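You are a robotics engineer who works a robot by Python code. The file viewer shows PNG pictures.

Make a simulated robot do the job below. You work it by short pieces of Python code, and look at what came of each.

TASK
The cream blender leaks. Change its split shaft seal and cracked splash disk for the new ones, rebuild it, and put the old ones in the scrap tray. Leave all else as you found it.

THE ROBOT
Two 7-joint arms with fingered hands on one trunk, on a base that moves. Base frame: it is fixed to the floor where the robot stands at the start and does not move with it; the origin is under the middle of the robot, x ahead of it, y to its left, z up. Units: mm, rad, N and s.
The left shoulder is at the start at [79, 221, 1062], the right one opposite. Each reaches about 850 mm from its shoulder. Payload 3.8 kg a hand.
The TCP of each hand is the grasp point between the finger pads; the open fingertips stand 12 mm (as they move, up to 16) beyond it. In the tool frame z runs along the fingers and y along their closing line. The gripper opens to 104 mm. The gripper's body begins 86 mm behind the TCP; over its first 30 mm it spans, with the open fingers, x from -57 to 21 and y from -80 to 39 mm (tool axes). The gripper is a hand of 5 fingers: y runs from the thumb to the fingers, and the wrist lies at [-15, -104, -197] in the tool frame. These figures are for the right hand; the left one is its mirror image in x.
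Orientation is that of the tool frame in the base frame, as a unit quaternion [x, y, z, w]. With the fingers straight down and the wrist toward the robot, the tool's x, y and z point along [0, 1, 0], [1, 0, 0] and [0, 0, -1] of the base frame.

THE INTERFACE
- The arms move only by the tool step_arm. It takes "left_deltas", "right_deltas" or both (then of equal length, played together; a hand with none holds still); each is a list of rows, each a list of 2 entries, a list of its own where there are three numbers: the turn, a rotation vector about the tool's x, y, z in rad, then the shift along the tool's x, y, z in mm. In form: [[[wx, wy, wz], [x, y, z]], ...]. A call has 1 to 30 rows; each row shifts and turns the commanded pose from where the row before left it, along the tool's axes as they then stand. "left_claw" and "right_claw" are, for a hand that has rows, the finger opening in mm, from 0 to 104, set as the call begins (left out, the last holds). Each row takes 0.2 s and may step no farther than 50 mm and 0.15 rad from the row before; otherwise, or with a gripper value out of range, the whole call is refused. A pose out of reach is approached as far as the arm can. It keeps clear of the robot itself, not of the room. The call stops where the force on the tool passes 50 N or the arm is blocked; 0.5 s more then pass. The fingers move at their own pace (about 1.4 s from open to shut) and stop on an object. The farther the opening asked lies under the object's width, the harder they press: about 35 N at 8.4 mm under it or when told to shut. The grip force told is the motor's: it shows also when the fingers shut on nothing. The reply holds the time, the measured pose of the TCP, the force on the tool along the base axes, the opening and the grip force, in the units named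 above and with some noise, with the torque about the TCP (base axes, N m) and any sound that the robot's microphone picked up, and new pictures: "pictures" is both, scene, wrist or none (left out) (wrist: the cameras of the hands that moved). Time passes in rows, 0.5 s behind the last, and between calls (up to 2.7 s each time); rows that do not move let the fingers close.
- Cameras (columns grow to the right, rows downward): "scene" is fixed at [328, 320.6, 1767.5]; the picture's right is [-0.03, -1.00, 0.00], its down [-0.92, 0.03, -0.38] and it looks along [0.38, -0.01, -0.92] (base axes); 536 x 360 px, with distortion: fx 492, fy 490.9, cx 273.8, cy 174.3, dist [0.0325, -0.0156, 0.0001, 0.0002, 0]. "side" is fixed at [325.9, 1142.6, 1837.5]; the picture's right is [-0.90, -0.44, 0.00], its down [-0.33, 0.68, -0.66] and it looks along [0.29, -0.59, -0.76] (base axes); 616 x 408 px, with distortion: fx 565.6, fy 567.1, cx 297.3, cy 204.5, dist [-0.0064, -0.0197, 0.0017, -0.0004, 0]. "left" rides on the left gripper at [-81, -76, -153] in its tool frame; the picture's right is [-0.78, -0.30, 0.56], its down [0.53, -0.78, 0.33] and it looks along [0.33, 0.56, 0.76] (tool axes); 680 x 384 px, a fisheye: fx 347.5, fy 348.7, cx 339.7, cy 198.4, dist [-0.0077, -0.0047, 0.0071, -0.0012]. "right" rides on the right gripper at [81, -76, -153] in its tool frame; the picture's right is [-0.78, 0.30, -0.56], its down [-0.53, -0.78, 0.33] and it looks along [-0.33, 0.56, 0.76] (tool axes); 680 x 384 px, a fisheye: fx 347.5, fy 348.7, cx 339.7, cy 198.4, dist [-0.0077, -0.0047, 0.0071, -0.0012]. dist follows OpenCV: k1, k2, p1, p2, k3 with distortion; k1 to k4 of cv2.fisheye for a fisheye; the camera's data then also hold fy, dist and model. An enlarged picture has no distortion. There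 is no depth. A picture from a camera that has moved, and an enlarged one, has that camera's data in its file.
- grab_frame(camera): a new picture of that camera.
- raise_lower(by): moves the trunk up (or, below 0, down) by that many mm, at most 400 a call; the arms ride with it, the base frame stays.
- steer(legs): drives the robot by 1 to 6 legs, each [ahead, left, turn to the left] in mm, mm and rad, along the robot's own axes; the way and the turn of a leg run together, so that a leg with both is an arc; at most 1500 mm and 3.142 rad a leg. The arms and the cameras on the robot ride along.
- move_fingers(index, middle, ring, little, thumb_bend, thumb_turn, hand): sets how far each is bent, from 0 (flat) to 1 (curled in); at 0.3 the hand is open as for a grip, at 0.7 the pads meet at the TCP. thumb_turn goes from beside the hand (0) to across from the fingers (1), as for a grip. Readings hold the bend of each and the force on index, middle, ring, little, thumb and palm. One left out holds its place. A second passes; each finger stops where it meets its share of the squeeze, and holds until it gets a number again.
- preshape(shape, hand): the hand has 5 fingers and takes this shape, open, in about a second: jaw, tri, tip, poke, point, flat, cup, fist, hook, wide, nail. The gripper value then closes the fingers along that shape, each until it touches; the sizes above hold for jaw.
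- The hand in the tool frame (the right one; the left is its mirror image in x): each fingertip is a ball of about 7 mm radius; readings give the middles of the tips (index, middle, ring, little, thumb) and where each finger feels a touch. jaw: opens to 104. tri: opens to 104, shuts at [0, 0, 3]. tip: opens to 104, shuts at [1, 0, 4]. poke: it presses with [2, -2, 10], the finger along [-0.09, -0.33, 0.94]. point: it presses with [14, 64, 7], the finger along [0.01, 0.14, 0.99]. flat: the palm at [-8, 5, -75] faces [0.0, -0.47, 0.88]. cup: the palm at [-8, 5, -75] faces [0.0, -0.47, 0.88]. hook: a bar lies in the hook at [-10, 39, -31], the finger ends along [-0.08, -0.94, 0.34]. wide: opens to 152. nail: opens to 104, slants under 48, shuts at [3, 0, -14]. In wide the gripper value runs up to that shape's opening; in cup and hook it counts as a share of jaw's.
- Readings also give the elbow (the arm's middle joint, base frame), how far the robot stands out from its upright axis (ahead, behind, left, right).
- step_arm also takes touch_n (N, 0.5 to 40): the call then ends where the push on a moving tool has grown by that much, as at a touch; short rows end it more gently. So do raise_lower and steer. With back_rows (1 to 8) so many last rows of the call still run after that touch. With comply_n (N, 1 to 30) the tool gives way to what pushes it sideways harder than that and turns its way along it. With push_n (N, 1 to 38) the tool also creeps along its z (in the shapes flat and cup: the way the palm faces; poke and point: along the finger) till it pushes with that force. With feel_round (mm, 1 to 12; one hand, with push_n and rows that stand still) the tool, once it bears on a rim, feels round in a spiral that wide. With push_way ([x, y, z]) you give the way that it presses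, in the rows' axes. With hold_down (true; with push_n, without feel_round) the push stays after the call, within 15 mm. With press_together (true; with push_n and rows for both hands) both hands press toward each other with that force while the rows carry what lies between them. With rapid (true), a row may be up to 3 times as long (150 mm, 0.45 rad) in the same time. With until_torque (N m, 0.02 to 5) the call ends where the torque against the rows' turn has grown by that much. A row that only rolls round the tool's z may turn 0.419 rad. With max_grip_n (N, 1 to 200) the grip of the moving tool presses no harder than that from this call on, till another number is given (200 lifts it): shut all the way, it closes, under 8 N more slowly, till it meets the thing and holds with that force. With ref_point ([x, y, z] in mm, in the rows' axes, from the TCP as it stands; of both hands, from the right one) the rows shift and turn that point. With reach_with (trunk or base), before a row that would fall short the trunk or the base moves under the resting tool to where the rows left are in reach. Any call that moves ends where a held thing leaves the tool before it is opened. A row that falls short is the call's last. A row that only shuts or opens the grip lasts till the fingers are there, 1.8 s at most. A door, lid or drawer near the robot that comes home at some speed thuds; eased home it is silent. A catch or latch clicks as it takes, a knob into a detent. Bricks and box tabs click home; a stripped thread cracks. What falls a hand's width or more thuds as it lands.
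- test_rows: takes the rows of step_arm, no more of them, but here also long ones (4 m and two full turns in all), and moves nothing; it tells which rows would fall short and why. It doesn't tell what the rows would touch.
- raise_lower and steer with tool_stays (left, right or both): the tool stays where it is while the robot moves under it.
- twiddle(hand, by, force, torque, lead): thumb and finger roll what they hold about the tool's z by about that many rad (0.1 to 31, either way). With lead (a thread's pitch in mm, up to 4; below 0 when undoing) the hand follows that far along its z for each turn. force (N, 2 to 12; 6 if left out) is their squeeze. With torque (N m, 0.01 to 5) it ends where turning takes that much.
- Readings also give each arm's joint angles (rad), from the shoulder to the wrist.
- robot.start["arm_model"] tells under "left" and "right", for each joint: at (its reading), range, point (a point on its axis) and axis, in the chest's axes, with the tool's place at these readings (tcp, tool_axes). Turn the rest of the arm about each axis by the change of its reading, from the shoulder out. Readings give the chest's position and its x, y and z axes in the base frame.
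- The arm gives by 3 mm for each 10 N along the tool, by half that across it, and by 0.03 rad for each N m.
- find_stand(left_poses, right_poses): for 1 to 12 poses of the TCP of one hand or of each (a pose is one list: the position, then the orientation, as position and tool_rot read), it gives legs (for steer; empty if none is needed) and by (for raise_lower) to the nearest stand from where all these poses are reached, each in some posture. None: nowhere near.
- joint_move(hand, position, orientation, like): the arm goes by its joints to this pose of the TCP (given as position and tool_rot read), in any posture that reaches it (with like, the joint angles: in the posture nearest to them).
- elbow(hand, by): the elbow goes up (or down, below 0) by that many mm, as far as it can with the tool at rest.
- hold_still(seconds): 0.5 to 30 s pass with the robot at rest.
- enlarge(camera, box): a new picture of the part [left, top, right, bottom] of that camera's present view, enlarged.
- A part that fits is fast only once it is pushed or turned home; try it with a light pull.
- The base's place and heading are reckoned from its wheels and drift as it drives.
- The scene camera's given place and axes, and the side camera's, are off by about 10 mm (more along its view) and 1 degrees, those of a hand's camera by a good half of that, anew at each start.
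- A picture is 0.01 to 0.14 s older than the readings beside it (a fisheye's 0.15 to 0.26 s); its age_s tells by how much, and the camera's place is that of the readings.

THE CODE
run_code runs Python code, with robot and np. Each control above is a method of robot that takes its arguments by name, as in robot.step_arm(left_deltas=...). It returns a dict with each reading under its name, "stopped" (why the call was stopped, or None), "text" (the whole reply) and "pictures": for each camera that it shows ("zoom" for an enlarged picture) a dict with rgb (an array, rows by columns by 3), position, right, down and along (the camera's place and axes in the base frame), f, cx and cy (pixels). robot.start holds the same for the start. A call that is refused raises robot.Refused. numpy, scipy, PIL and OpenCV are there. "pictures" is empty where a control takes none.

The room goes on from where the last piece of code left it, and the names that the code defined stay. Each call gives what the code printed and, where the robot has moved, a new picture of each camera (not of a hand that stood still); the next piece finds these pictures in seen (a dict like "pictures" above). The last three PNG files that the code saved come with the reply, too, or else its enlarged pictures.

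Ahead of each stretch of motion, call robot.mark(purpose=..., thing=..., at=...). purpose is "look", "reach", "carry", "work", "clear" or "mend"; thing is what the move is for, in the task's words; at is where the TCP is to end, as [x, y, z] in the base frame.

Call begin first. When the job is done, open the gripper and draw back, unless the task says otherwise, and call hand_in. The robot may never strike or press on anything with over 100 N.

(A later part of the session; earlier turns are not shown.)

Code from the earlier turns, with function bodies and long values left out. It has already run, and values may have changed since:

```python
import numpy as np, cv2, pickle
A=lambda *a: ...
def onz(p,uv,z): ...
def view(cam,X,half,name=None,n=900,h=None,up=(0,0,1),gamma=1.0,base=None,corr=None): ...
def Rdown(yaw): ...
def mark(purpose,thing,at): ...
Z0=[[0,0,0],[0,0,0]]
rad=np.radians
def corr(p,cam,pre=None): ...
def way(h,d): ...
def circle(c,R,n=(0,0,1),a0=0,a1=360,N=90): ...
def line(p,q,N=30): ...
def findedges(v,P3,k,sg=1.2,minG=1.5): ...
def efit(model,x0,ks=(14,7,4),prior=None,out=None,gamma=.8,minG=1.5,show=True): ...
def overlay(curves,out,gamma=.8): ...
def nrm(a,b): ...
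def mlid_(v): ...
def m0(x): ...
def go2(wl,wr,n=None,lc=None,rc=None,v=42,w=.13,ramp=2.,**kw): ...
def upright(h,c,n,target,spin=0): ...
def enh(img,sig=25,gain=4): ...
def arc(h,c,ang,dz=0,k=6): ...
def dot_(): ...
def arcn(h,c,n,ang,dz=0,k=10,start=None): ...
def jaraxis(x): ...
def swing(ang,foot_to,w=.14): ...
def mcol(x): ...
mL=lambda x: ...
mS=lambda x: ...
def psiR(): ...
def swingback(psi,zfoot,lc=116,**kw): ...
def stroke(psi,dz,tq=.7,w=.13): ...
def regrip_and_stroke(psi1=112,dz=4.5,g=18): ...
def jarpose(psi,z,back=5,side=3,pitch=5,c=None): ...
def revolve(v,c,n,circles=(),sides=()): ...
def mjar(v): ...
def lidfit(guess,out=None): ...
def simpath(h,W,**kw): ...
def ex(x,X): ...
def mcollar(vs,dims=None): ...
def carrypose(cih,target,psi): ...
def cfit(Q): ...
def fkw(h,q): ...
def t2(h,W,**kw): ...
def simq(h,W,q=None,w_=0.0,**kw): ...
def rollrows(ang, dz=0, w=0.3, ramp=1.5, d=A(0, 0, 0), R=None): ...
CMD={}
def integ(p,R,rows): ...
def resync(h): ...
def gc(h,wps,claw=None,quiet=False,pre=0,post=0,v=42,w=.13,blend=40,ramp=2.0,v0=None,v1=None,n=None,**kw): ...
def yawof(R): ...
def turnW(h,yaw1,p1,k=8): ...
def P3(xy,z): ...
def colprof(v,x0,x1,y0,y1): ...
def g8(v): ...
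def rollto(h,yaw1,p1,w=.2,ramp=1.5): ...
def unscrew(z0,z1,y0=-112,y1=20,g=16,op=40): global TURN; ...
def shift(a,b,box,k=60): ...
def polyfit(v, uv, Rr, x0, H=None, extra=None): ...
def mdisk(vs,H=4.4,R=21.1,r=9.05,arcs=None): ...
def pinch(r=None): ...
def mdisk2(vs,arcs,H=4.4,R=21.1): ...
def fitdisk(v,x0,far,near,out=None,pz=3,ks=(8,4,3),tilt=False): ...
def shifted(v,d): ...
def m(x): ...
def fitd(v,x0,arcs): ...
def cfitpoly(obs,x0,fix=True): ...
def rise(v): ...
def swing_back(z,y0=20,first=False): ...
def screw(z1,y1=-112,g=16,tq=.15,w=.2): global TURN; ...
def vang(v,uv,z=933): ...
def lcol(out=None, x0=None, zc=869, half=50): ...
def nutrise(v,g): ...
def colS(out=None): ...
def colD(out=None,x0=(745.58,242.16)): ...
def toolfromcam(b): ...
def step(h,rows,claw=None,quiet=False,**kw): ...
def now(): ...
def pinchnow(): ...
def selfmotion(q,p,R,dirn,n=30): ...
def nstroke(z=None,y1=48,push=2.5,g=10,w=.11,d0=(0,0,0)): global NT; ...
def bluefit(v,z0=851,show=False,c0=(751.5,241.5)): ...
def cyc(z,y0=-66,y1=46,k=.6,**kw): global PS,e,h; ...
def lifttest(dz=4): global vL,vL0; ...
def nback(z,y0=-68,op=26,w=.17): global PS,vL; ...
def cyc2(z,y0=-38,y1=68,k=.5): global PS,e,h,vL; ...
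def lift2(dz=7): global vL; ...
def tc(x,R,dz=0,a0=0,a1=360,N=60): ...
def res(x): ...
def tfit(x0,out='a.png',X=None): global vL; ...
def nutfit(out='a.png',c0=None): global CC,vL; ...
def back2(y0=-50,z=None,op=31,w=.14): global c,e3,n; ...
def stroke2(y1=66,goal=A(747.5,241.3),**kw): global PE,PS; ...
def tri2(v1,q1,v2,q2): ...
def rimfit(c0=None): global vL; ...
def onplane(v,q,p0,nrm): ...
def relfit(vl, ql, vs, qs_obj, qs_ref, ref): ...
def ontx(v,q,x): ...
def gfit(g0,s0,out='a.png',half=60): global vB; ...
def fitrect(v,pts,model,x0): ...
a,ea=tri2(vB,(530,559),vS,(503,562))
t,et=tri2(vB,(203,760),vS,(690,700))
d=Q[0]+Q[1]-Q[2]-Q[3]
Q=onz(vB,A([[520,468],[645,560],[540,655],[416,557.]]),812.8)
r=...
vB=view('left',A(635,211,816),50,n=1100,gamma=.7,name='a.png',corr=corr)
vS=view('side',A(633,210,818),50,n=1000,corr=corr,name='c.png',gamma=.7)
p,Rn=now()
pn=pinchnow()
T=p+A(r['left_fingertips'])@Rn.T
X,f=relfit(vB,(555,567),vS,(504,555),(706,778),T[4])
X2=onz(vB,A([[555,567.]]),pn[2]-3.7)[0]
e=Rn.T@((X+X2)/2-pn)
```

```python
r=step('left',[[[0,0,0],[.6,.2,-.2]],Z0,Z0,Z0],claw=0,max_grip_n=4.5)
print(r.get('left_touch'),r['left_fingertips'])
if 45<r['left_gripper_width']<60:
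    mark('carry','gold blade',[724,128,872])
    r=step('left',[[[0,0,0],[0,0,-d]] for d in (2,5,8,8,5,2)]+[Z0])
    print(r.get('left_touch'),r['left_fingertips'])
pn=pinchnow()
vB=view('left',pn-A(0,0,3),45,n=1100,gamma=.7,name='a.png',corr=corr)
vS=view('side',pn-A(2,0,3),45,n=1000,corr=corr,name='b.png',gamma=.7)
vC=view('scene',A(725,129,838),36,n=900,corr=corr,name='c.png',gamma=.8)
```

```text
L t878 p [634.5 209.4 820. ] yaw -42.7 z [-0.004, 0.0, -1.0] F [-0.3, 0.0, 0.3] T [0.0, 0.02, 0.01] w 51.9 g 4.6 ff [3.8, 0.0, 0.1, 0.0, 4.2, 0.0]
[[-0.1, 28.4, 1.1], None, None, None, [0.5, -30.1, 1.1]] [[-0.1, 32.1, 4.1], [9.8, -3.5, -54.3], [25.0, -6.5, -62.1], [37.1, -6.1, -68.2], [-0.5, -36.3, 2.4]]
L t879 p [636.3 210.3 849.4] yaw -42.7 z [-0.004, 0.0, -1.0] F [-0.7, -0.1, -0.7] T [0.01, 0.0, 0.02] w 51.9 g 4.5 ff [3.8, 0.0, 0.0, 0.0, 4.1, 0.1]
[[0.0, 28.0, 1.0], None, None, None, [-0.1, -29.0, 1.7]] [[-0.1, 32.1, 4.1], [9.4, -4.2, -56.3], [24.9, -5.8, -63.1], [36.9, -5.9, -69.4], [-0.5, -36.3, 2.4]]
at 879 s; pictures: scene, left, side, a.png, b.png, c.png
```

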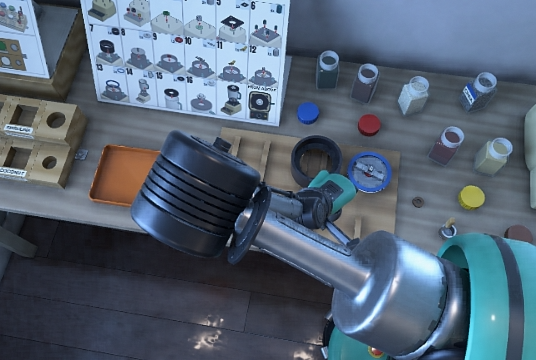

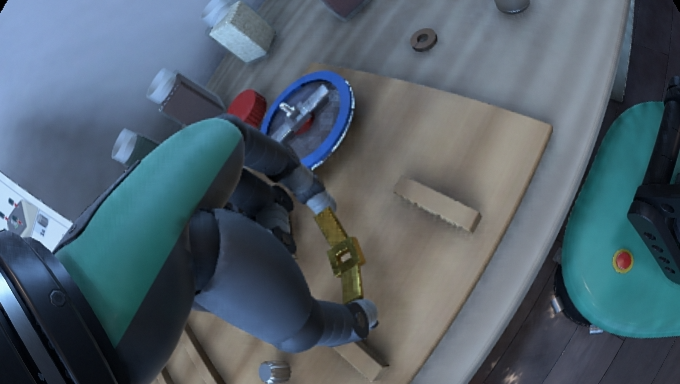

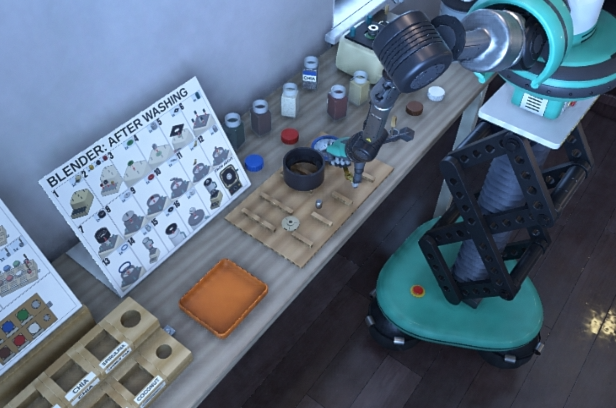

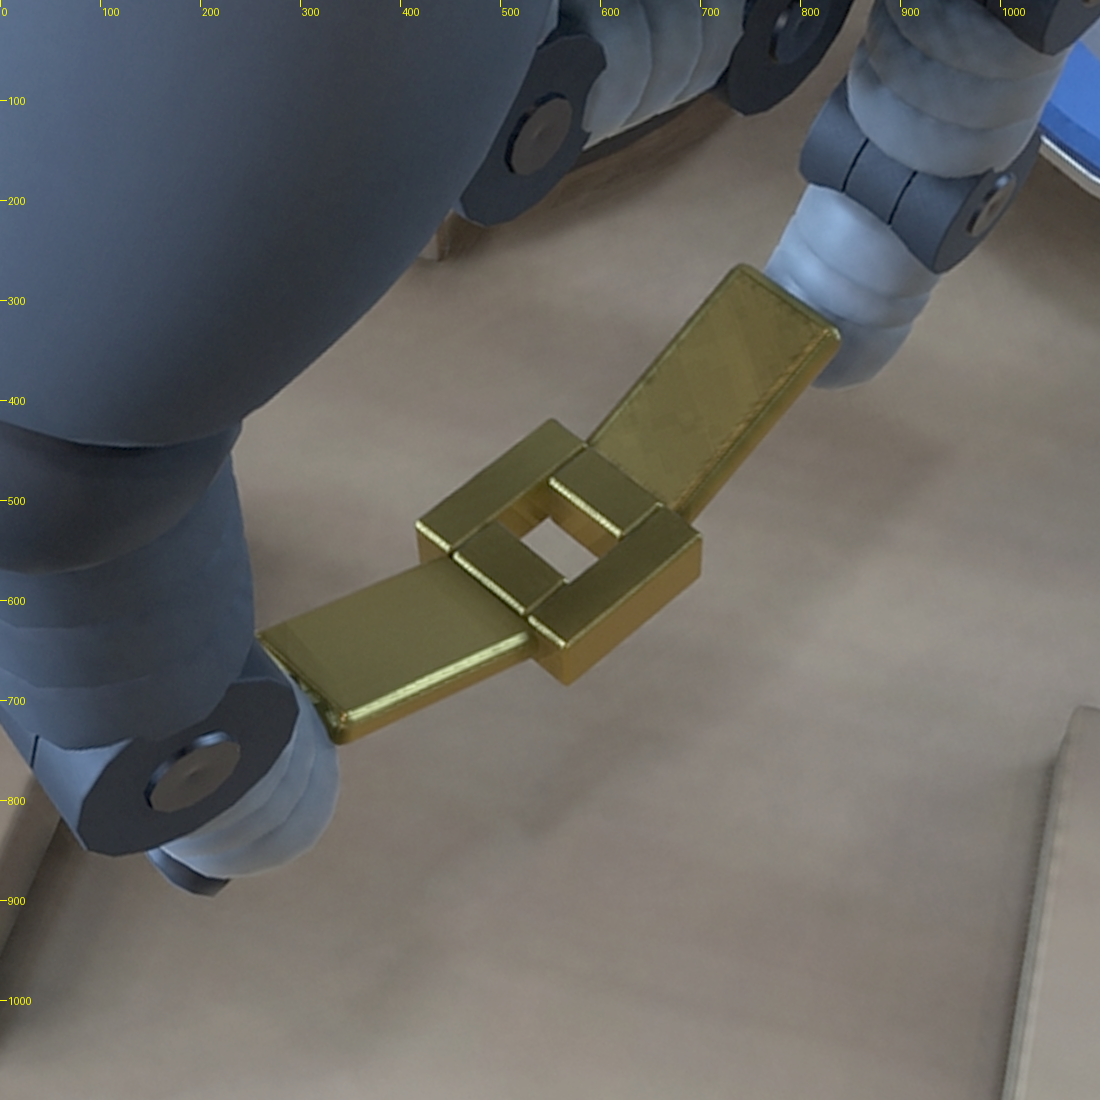

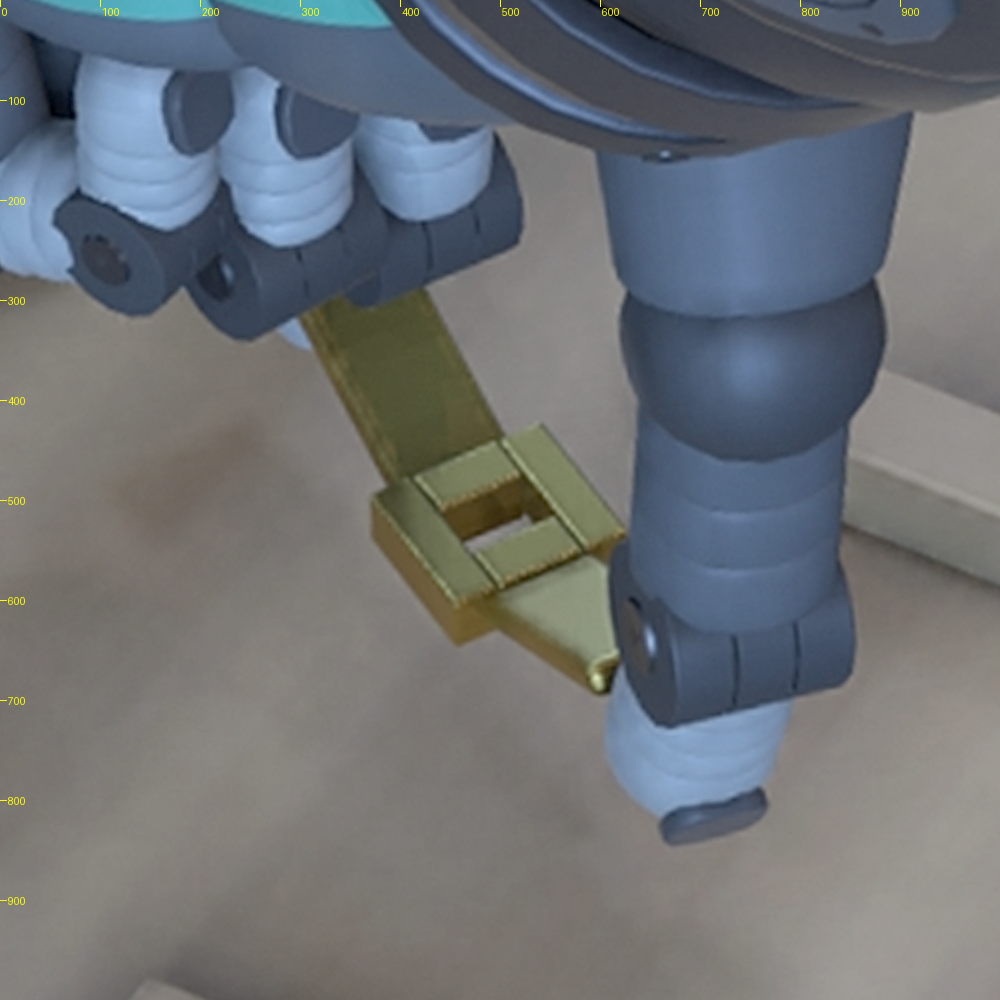

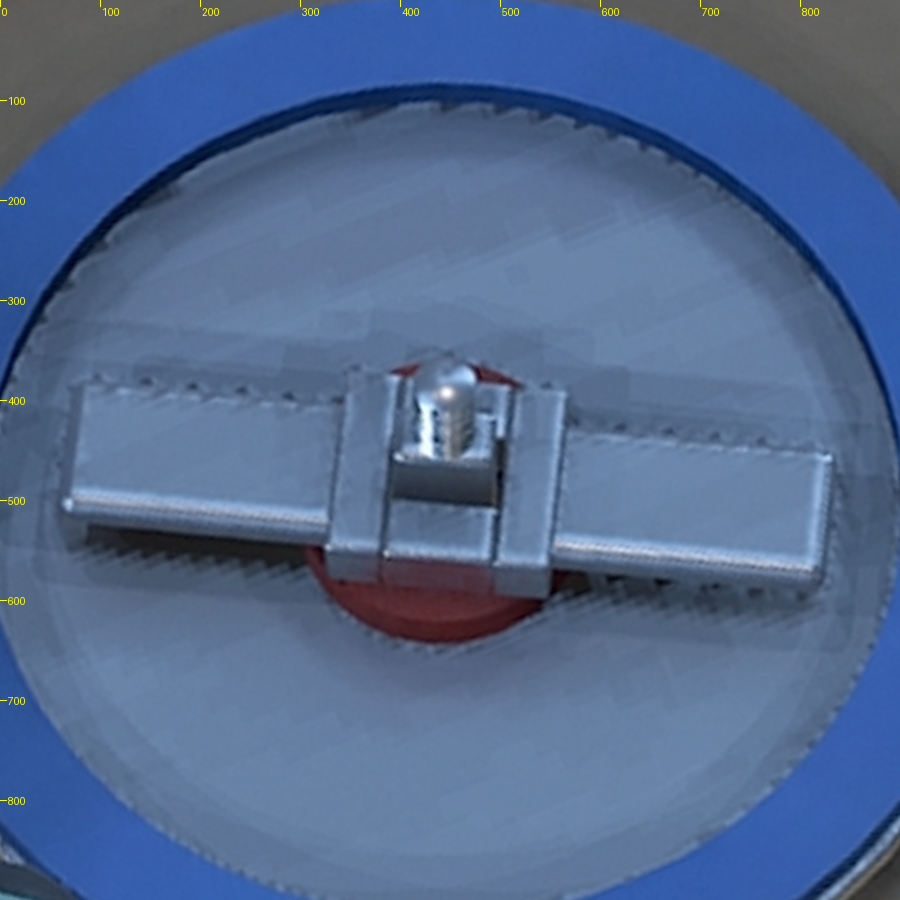

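```python
p,Rn=now()
Q=onz(vC,A([[68,503],[818,565.]]),836); d=Q[0]-Q[1]; SV=np.degrees(np.arctan2(d[1],d[0]))
Q=onz(vC,A([[395,457],[492,463.]]),844); d=Q[0]-Q[1]; print(SV,np.degrees(np.arctan2(d[1],d[0])))
Q=onz(vB,A([[742,263],[840,333],[258,633],[343,718.]]),p[2]-1); d=Q[0]+Q[1]-Q[2]-Q[3]; GD=np.degrees(np.arctan2(d[1],d[0])); print(GD,yawof(Rn))
X=onz(vB,A([[560,531.]]),p[2]-7.1)[0]; GH=Rn.T@(X-p); print(GH)
yw=(SV+.6)-90-(GD-yawof(Rn)); R=Rdown(rad(yw)); tgt=P3(A(724.6,128.2)-(R@GH)[:2],872); print(yw,tgt)
W=[(A(648,197,878),Rdown(rad(-41))),(A(712,139,880),Rdown(rad(yw-1))),(tgt,R)]
print(t2('left',W))
r=gc('left',W,v=17,w=.1,blend=12,post=1)
print(r.get('left_touch'),r['left_fingertips'],now()[0],r['left_elbow'])
vB=view('left',A(725,128.3,855),35,n=1100,gamma=.7,name='a.png',corr=corr)
vS=view('side',A(725,129,855),38,n=900,corr=corr,name='c.png',gamma=.7)
```

```text
58.16939779509549 59.46518222247243
-42.86352591004823 -42.480343413283634
[0.87 0.25 7.1 ]
-30.84741970813991 [723.94 127.58 872.  ]
(6, 'every row is in reach')
L t881 p [723.9 126.4 871.3] yaw -30.8 z [-0.003, 0.005, -1.0] F [-0.2, -0.2, -1.2] T [-0.03, -0.01, 0.0] w 51.9 g 4.7 ff [3.9, 0.0, 0.0, 0.0, 4.1, 0.1]
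[[0.1, 28.5, -0.3], None, None, None, [-0.3, -29.7, 1.3]] [[-0.1, 32.1, 4.1], [9.4, -4.2, -56.3], [24.9, -5.8, -63.1], [36.9, -5.9, -69.4], [0.4, -34.6, 3.4]] [723.84 128.7  870.64] [591.3, 305.6, 1375.4]
at 881 s; pictures: scene, left, side, a.png, c.png
```

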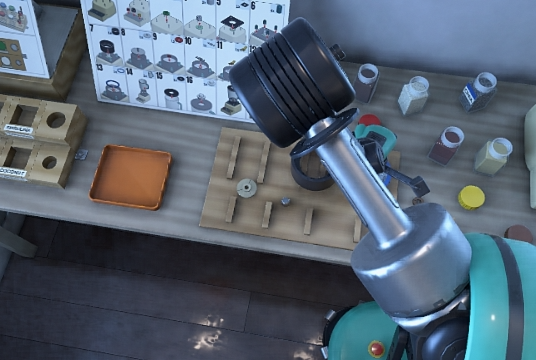

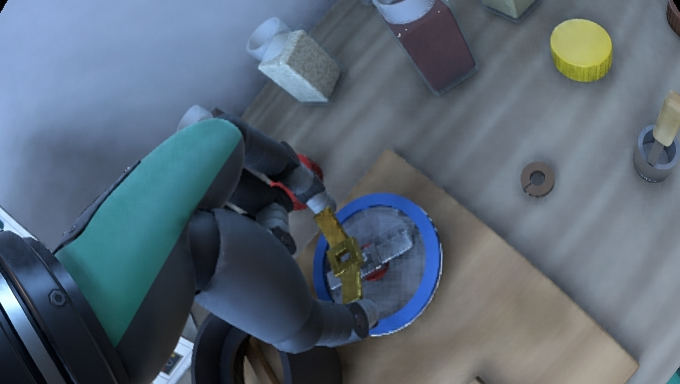

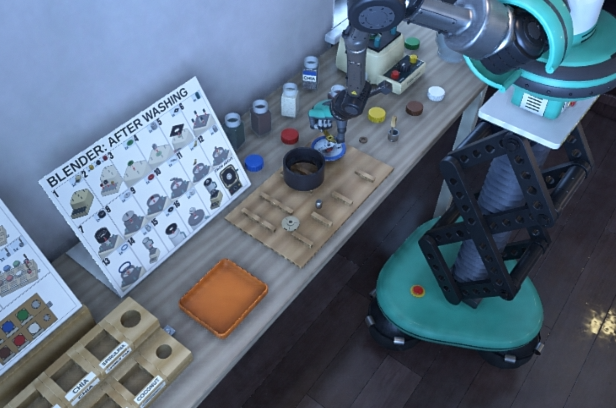

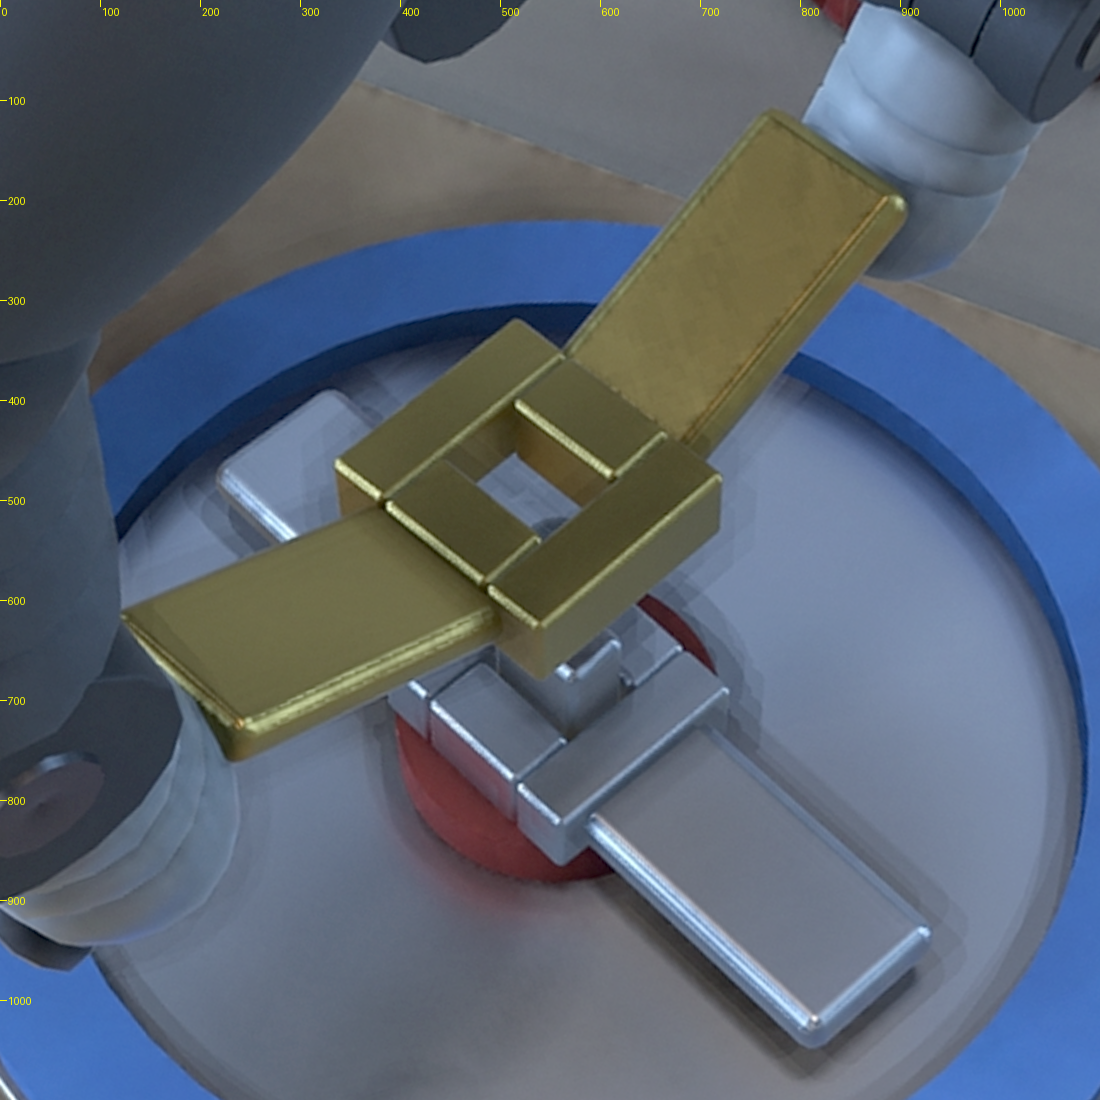

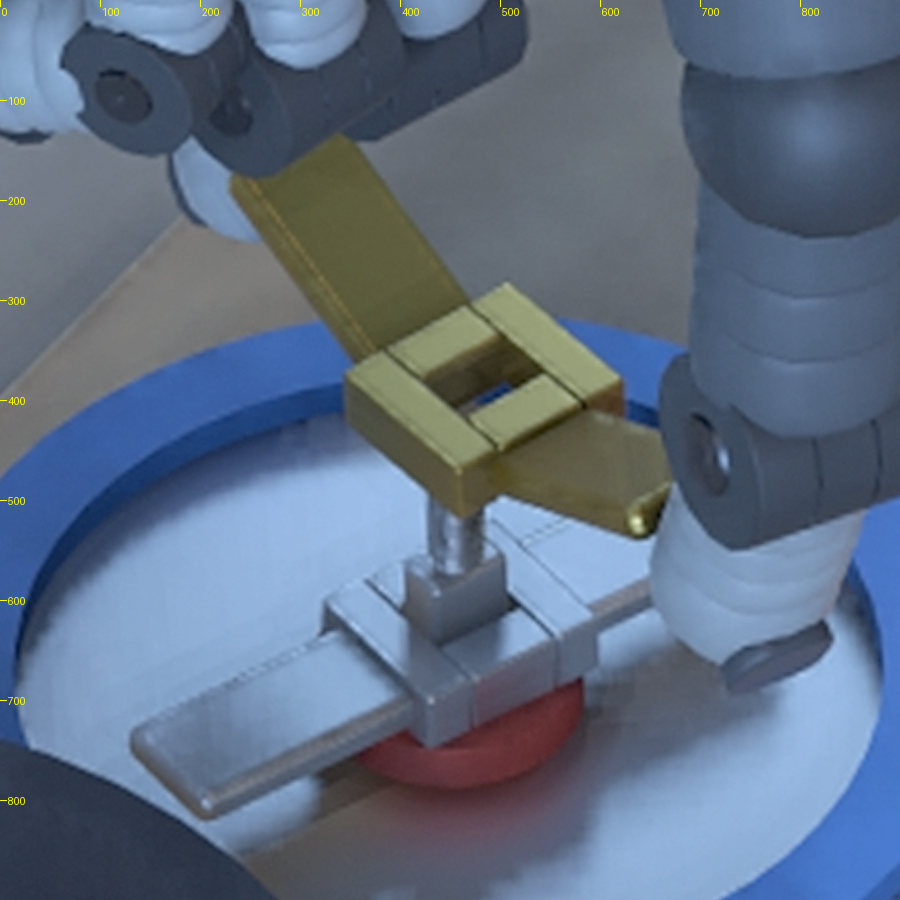

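```python
a,ea=tri2(vB,(529,470),vS,(484.5,377)); b,eb=tri2(vB,(557,635),vS,(457,558)); print(a,ea,b,eb,b-a)
p0,R0=CMD['left']
r=gc('left',[(p0+A(2.6,-.9,-2),R0)],n=3,post=1)
print(r.get('left_touch'),now()[0])
vB=view('left',A(725,128,853),26,n=1100,gamma=.7,name='a.png',corr=corr)
vS=view('side',A(725,129,853),28,n=900,corr=corr,name='c.png',gamma=.7)
```

```text
[722.45 129.32 865.27] 1.97205118946685 [725.37 128.22 842.68] 1.8790761177012867 [  2.92  -1.09 -22.58]
L t882 p [728.4 126.8 869.7] yaw -30.9 z [-0.002, 0.003, -1.0] F [0.0, -0.4, -0.1] T [-0.05, 0.0, -0.02] w 51.9 g 4.5 ff [3.8, 0.0, 0.0, 0.0, 4.1, 0.0]
[[0.2, 27.2, -0.1], None, None, None, [0.2, -30.2, 1.4]] [726.15 128.15 870.25]
at 882 s; pictures: scene, left, side, a.png, c.png
```

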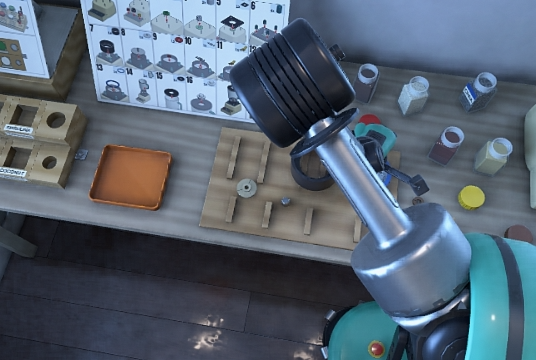

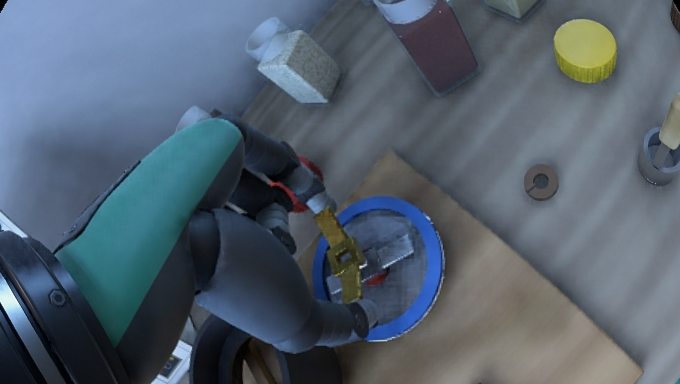

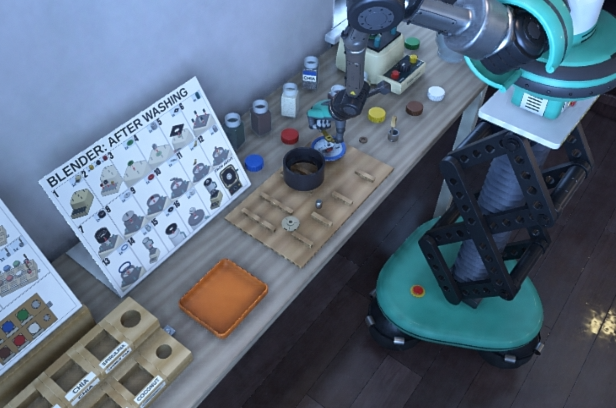

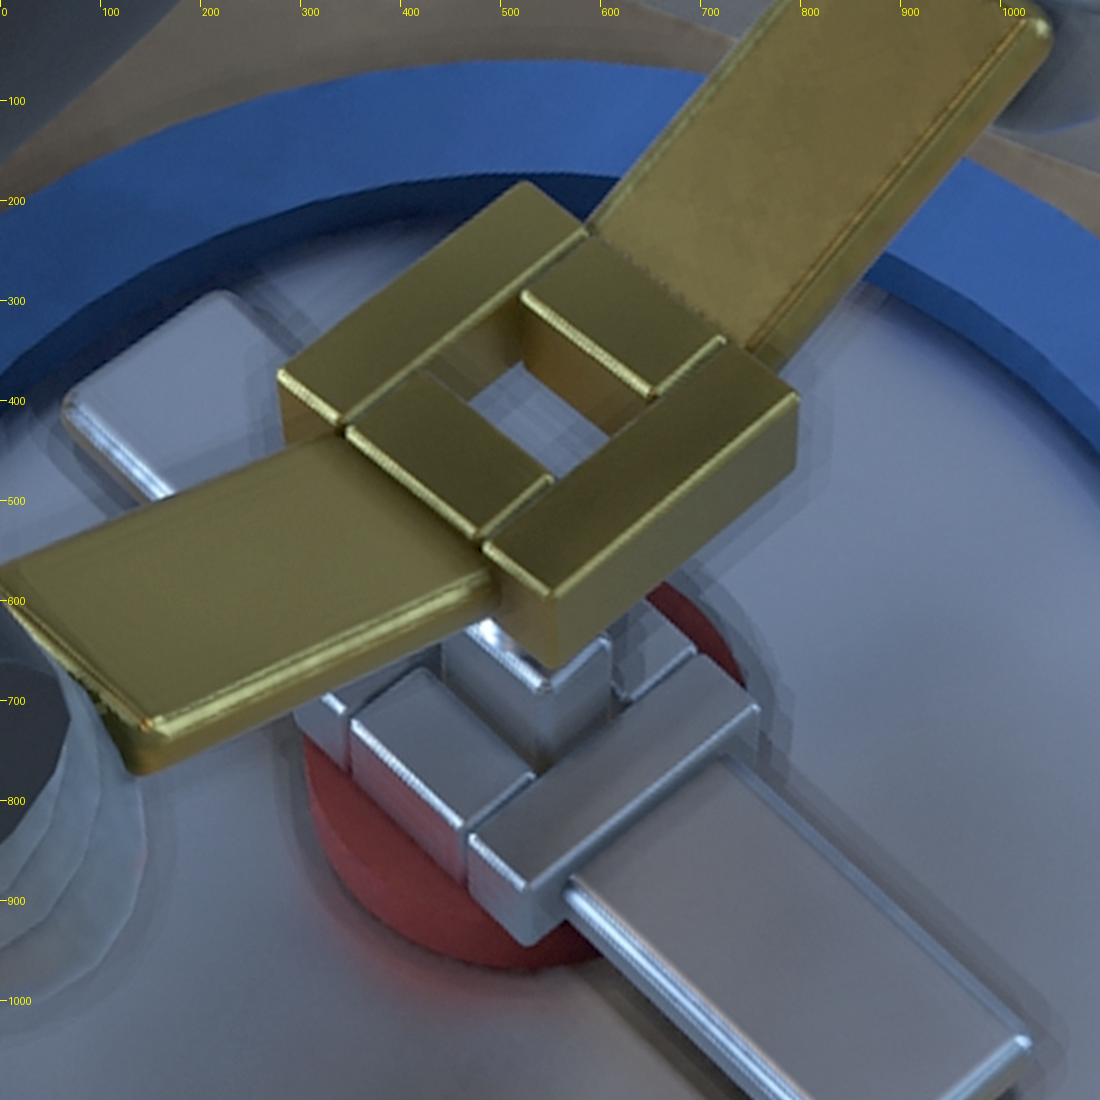

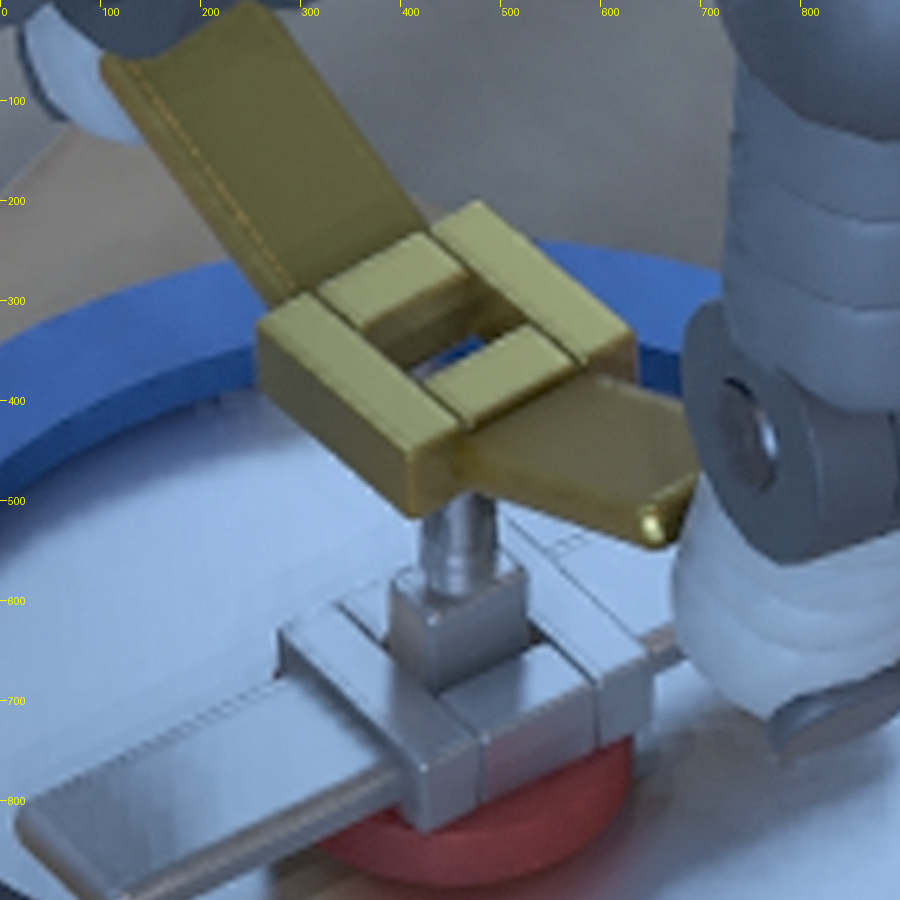

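```python
R=CMD['left'][1]; d=R.T@A(-.7,.45,0)
r=step('left',[[[0,0,0],[d[0],d[1],1.]]]+[[[0,0,0],[0,0,1.5]]]*7+[Z0],touch_n=1.2)
print(r.get('left_touch'),now()[0])
vB=view('left',A(725,128,848),26,n=1100,gamma=.7,name='a.png',corr=corr)
vS=view('side',A(725,129,848),28,n=900,corr=corr,name='c.png',gamma=.7)
```

```text
L t884 p [726.7 126.7 859.1] yaw -30.8 z [-0.003, 0.005, -1.0] F [0.5, 0.3, -0.1] T [0.0, 0.0, -0.01] w 51.6 g 4.6 ff [3.6, 0.0, 0.0, 0.0, 4.1, 0.0]
[[0.2, 28.9, 1.6], None, None, None, [-1.2, -29.8, 1.1]] [726.41 128.34 857.47]
at 884 s; pictures: scene, left, side, a.png, c.png
```

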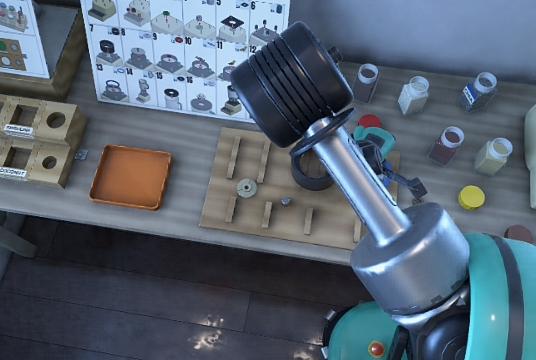

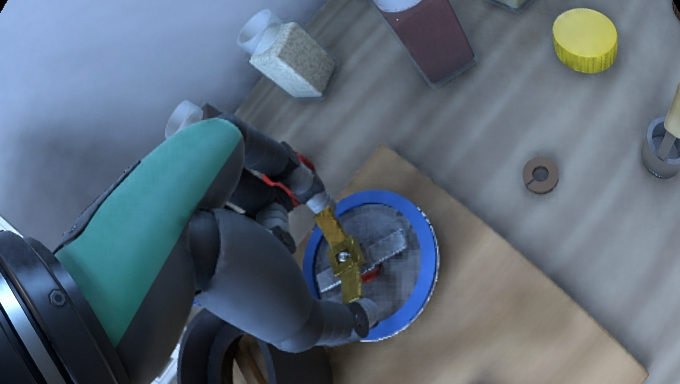

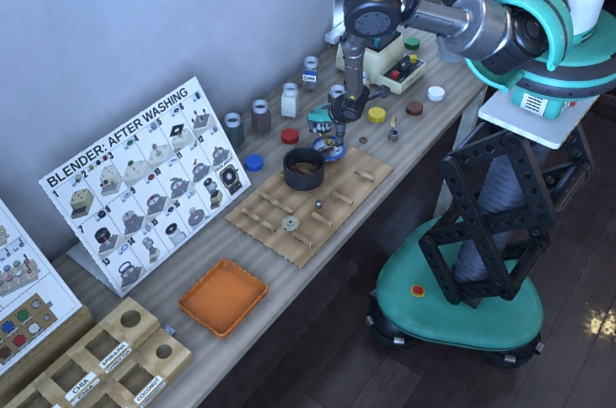

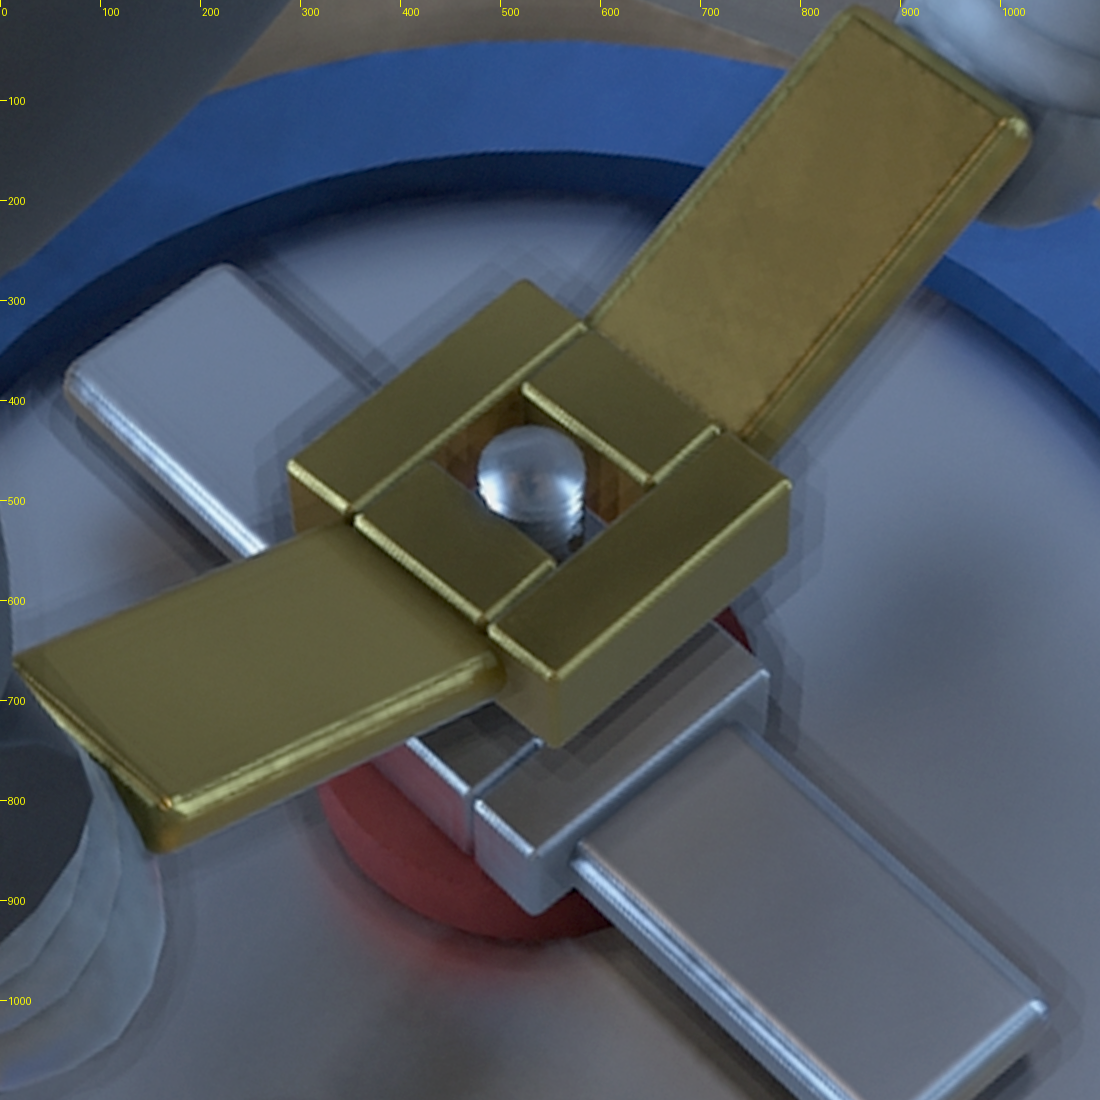

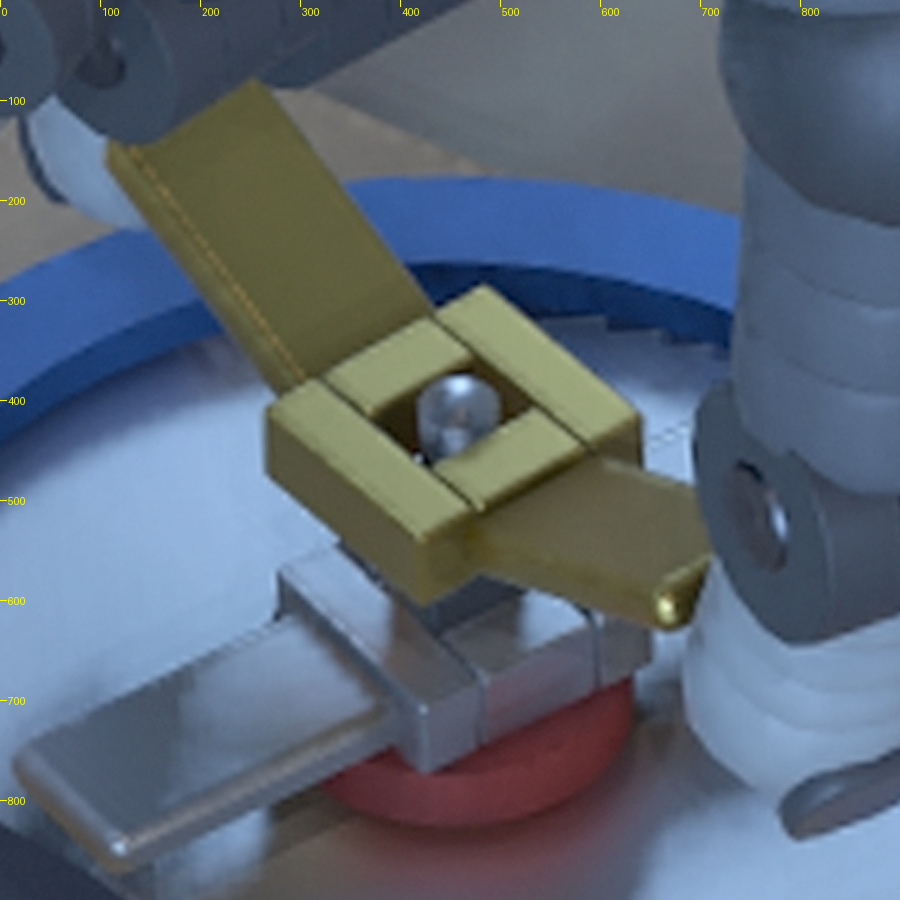

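```python
R=CMD['left'][1]; d=R.T@A(-.4,.25,0)
r=step('left',[[[0,0,0],[d[0],d[1],.7]]]+[[[0,0,0],[0,0,1.1]]]*10+[Z0],touch_n=1.2)
print(r.get('left_touch'),now()[0])
vB=view('left',A(725,128,843),36,n=1100,gamma=.7,name='a.png',corr=corr)
vS=view('side',A(725,129,843),38,n=900,corr=corr,name='c.png',gamma=.7)
```

```text
L t887 p [725.  126.8 846.4] yaw -30.9 z [-0.002, 0.003, -1.0] F [-0.2, 0.2, 0.2] T [0.02, 0.0, 0.02] w 45.5 g 4.7 ff [3.9, 0.0, 0.0, 0.0, 4.7, 0.1]
[[-1.1, 29.5, -11.5], None, None, None, [-0.1, -27.0, -0.4]] [724.12 128.02 847.29]
at 887 s; pictures: scene, left, side, a.png, c.png
```

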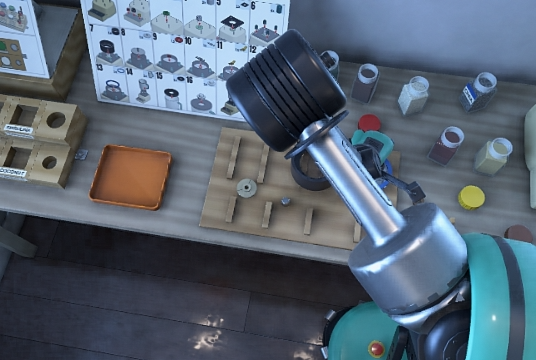

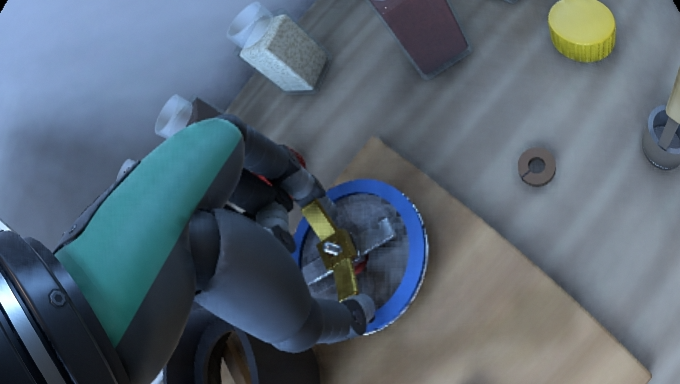

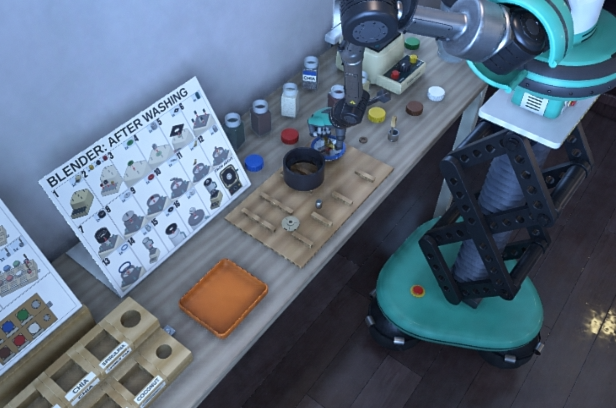

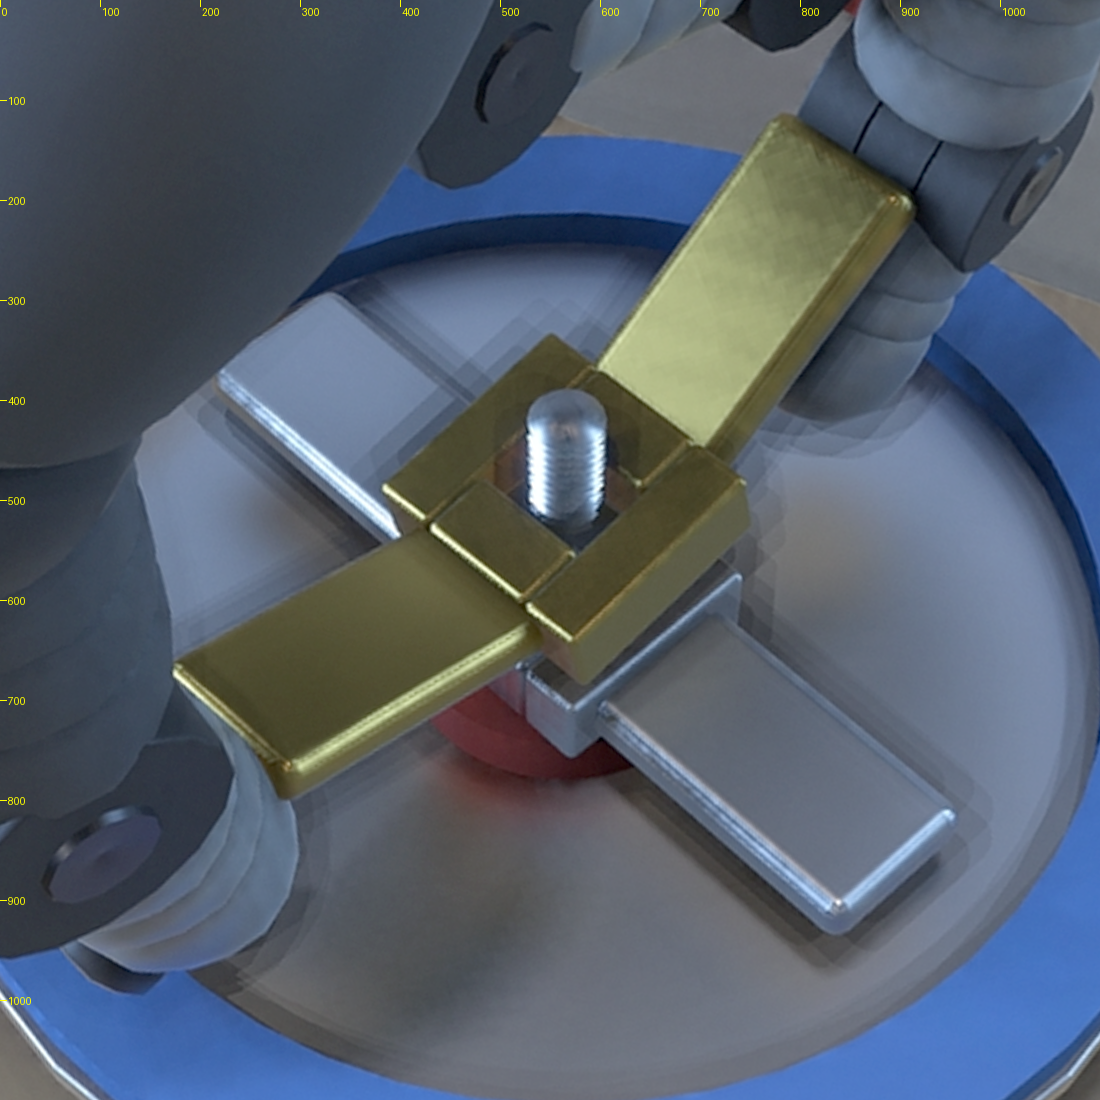

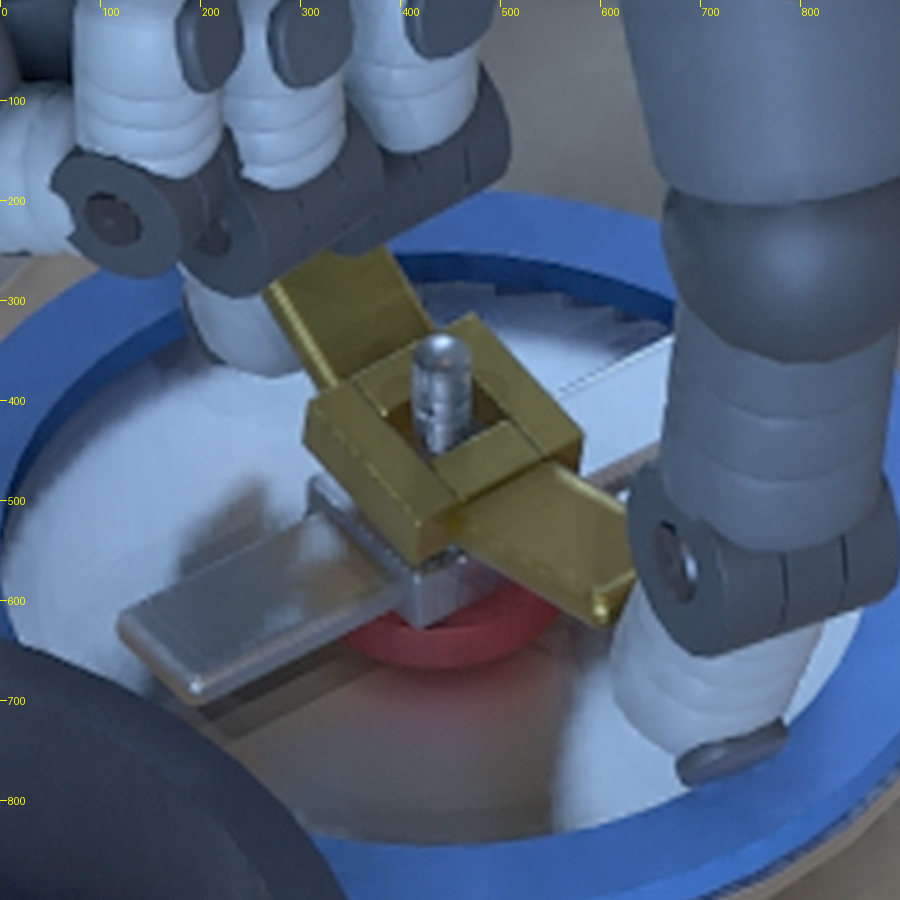

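```python
mark('clear','gold blade',[725,127,849])
r=step('left',[Z0,Z0,Z0],claw=66)
print(r.get('left_touch'),now()[0])
vB=view('left',A(725,128,843),36,n=1100,gamma=.7,name='a.png',corr=corr)
vS=view('side',A(725,129,843),38,n=900,corr=corr,name='c.png',gamma=.7)
```

```text
L t889 p [725.2 126.8 846.3] yaw -30.9 z [-0.002, 0.003, -1.0] F [0.3, -0.1, 0.3] T [0.0, 0.03, 0.01] w 64.1 g 0.0 ff [0.0, 0.1, 0.0, 0.0, 0.1, 0.0]
None [724.33 128.   847.19]
at 889 s; pictures: scene, left, side, a.png, c.png
```

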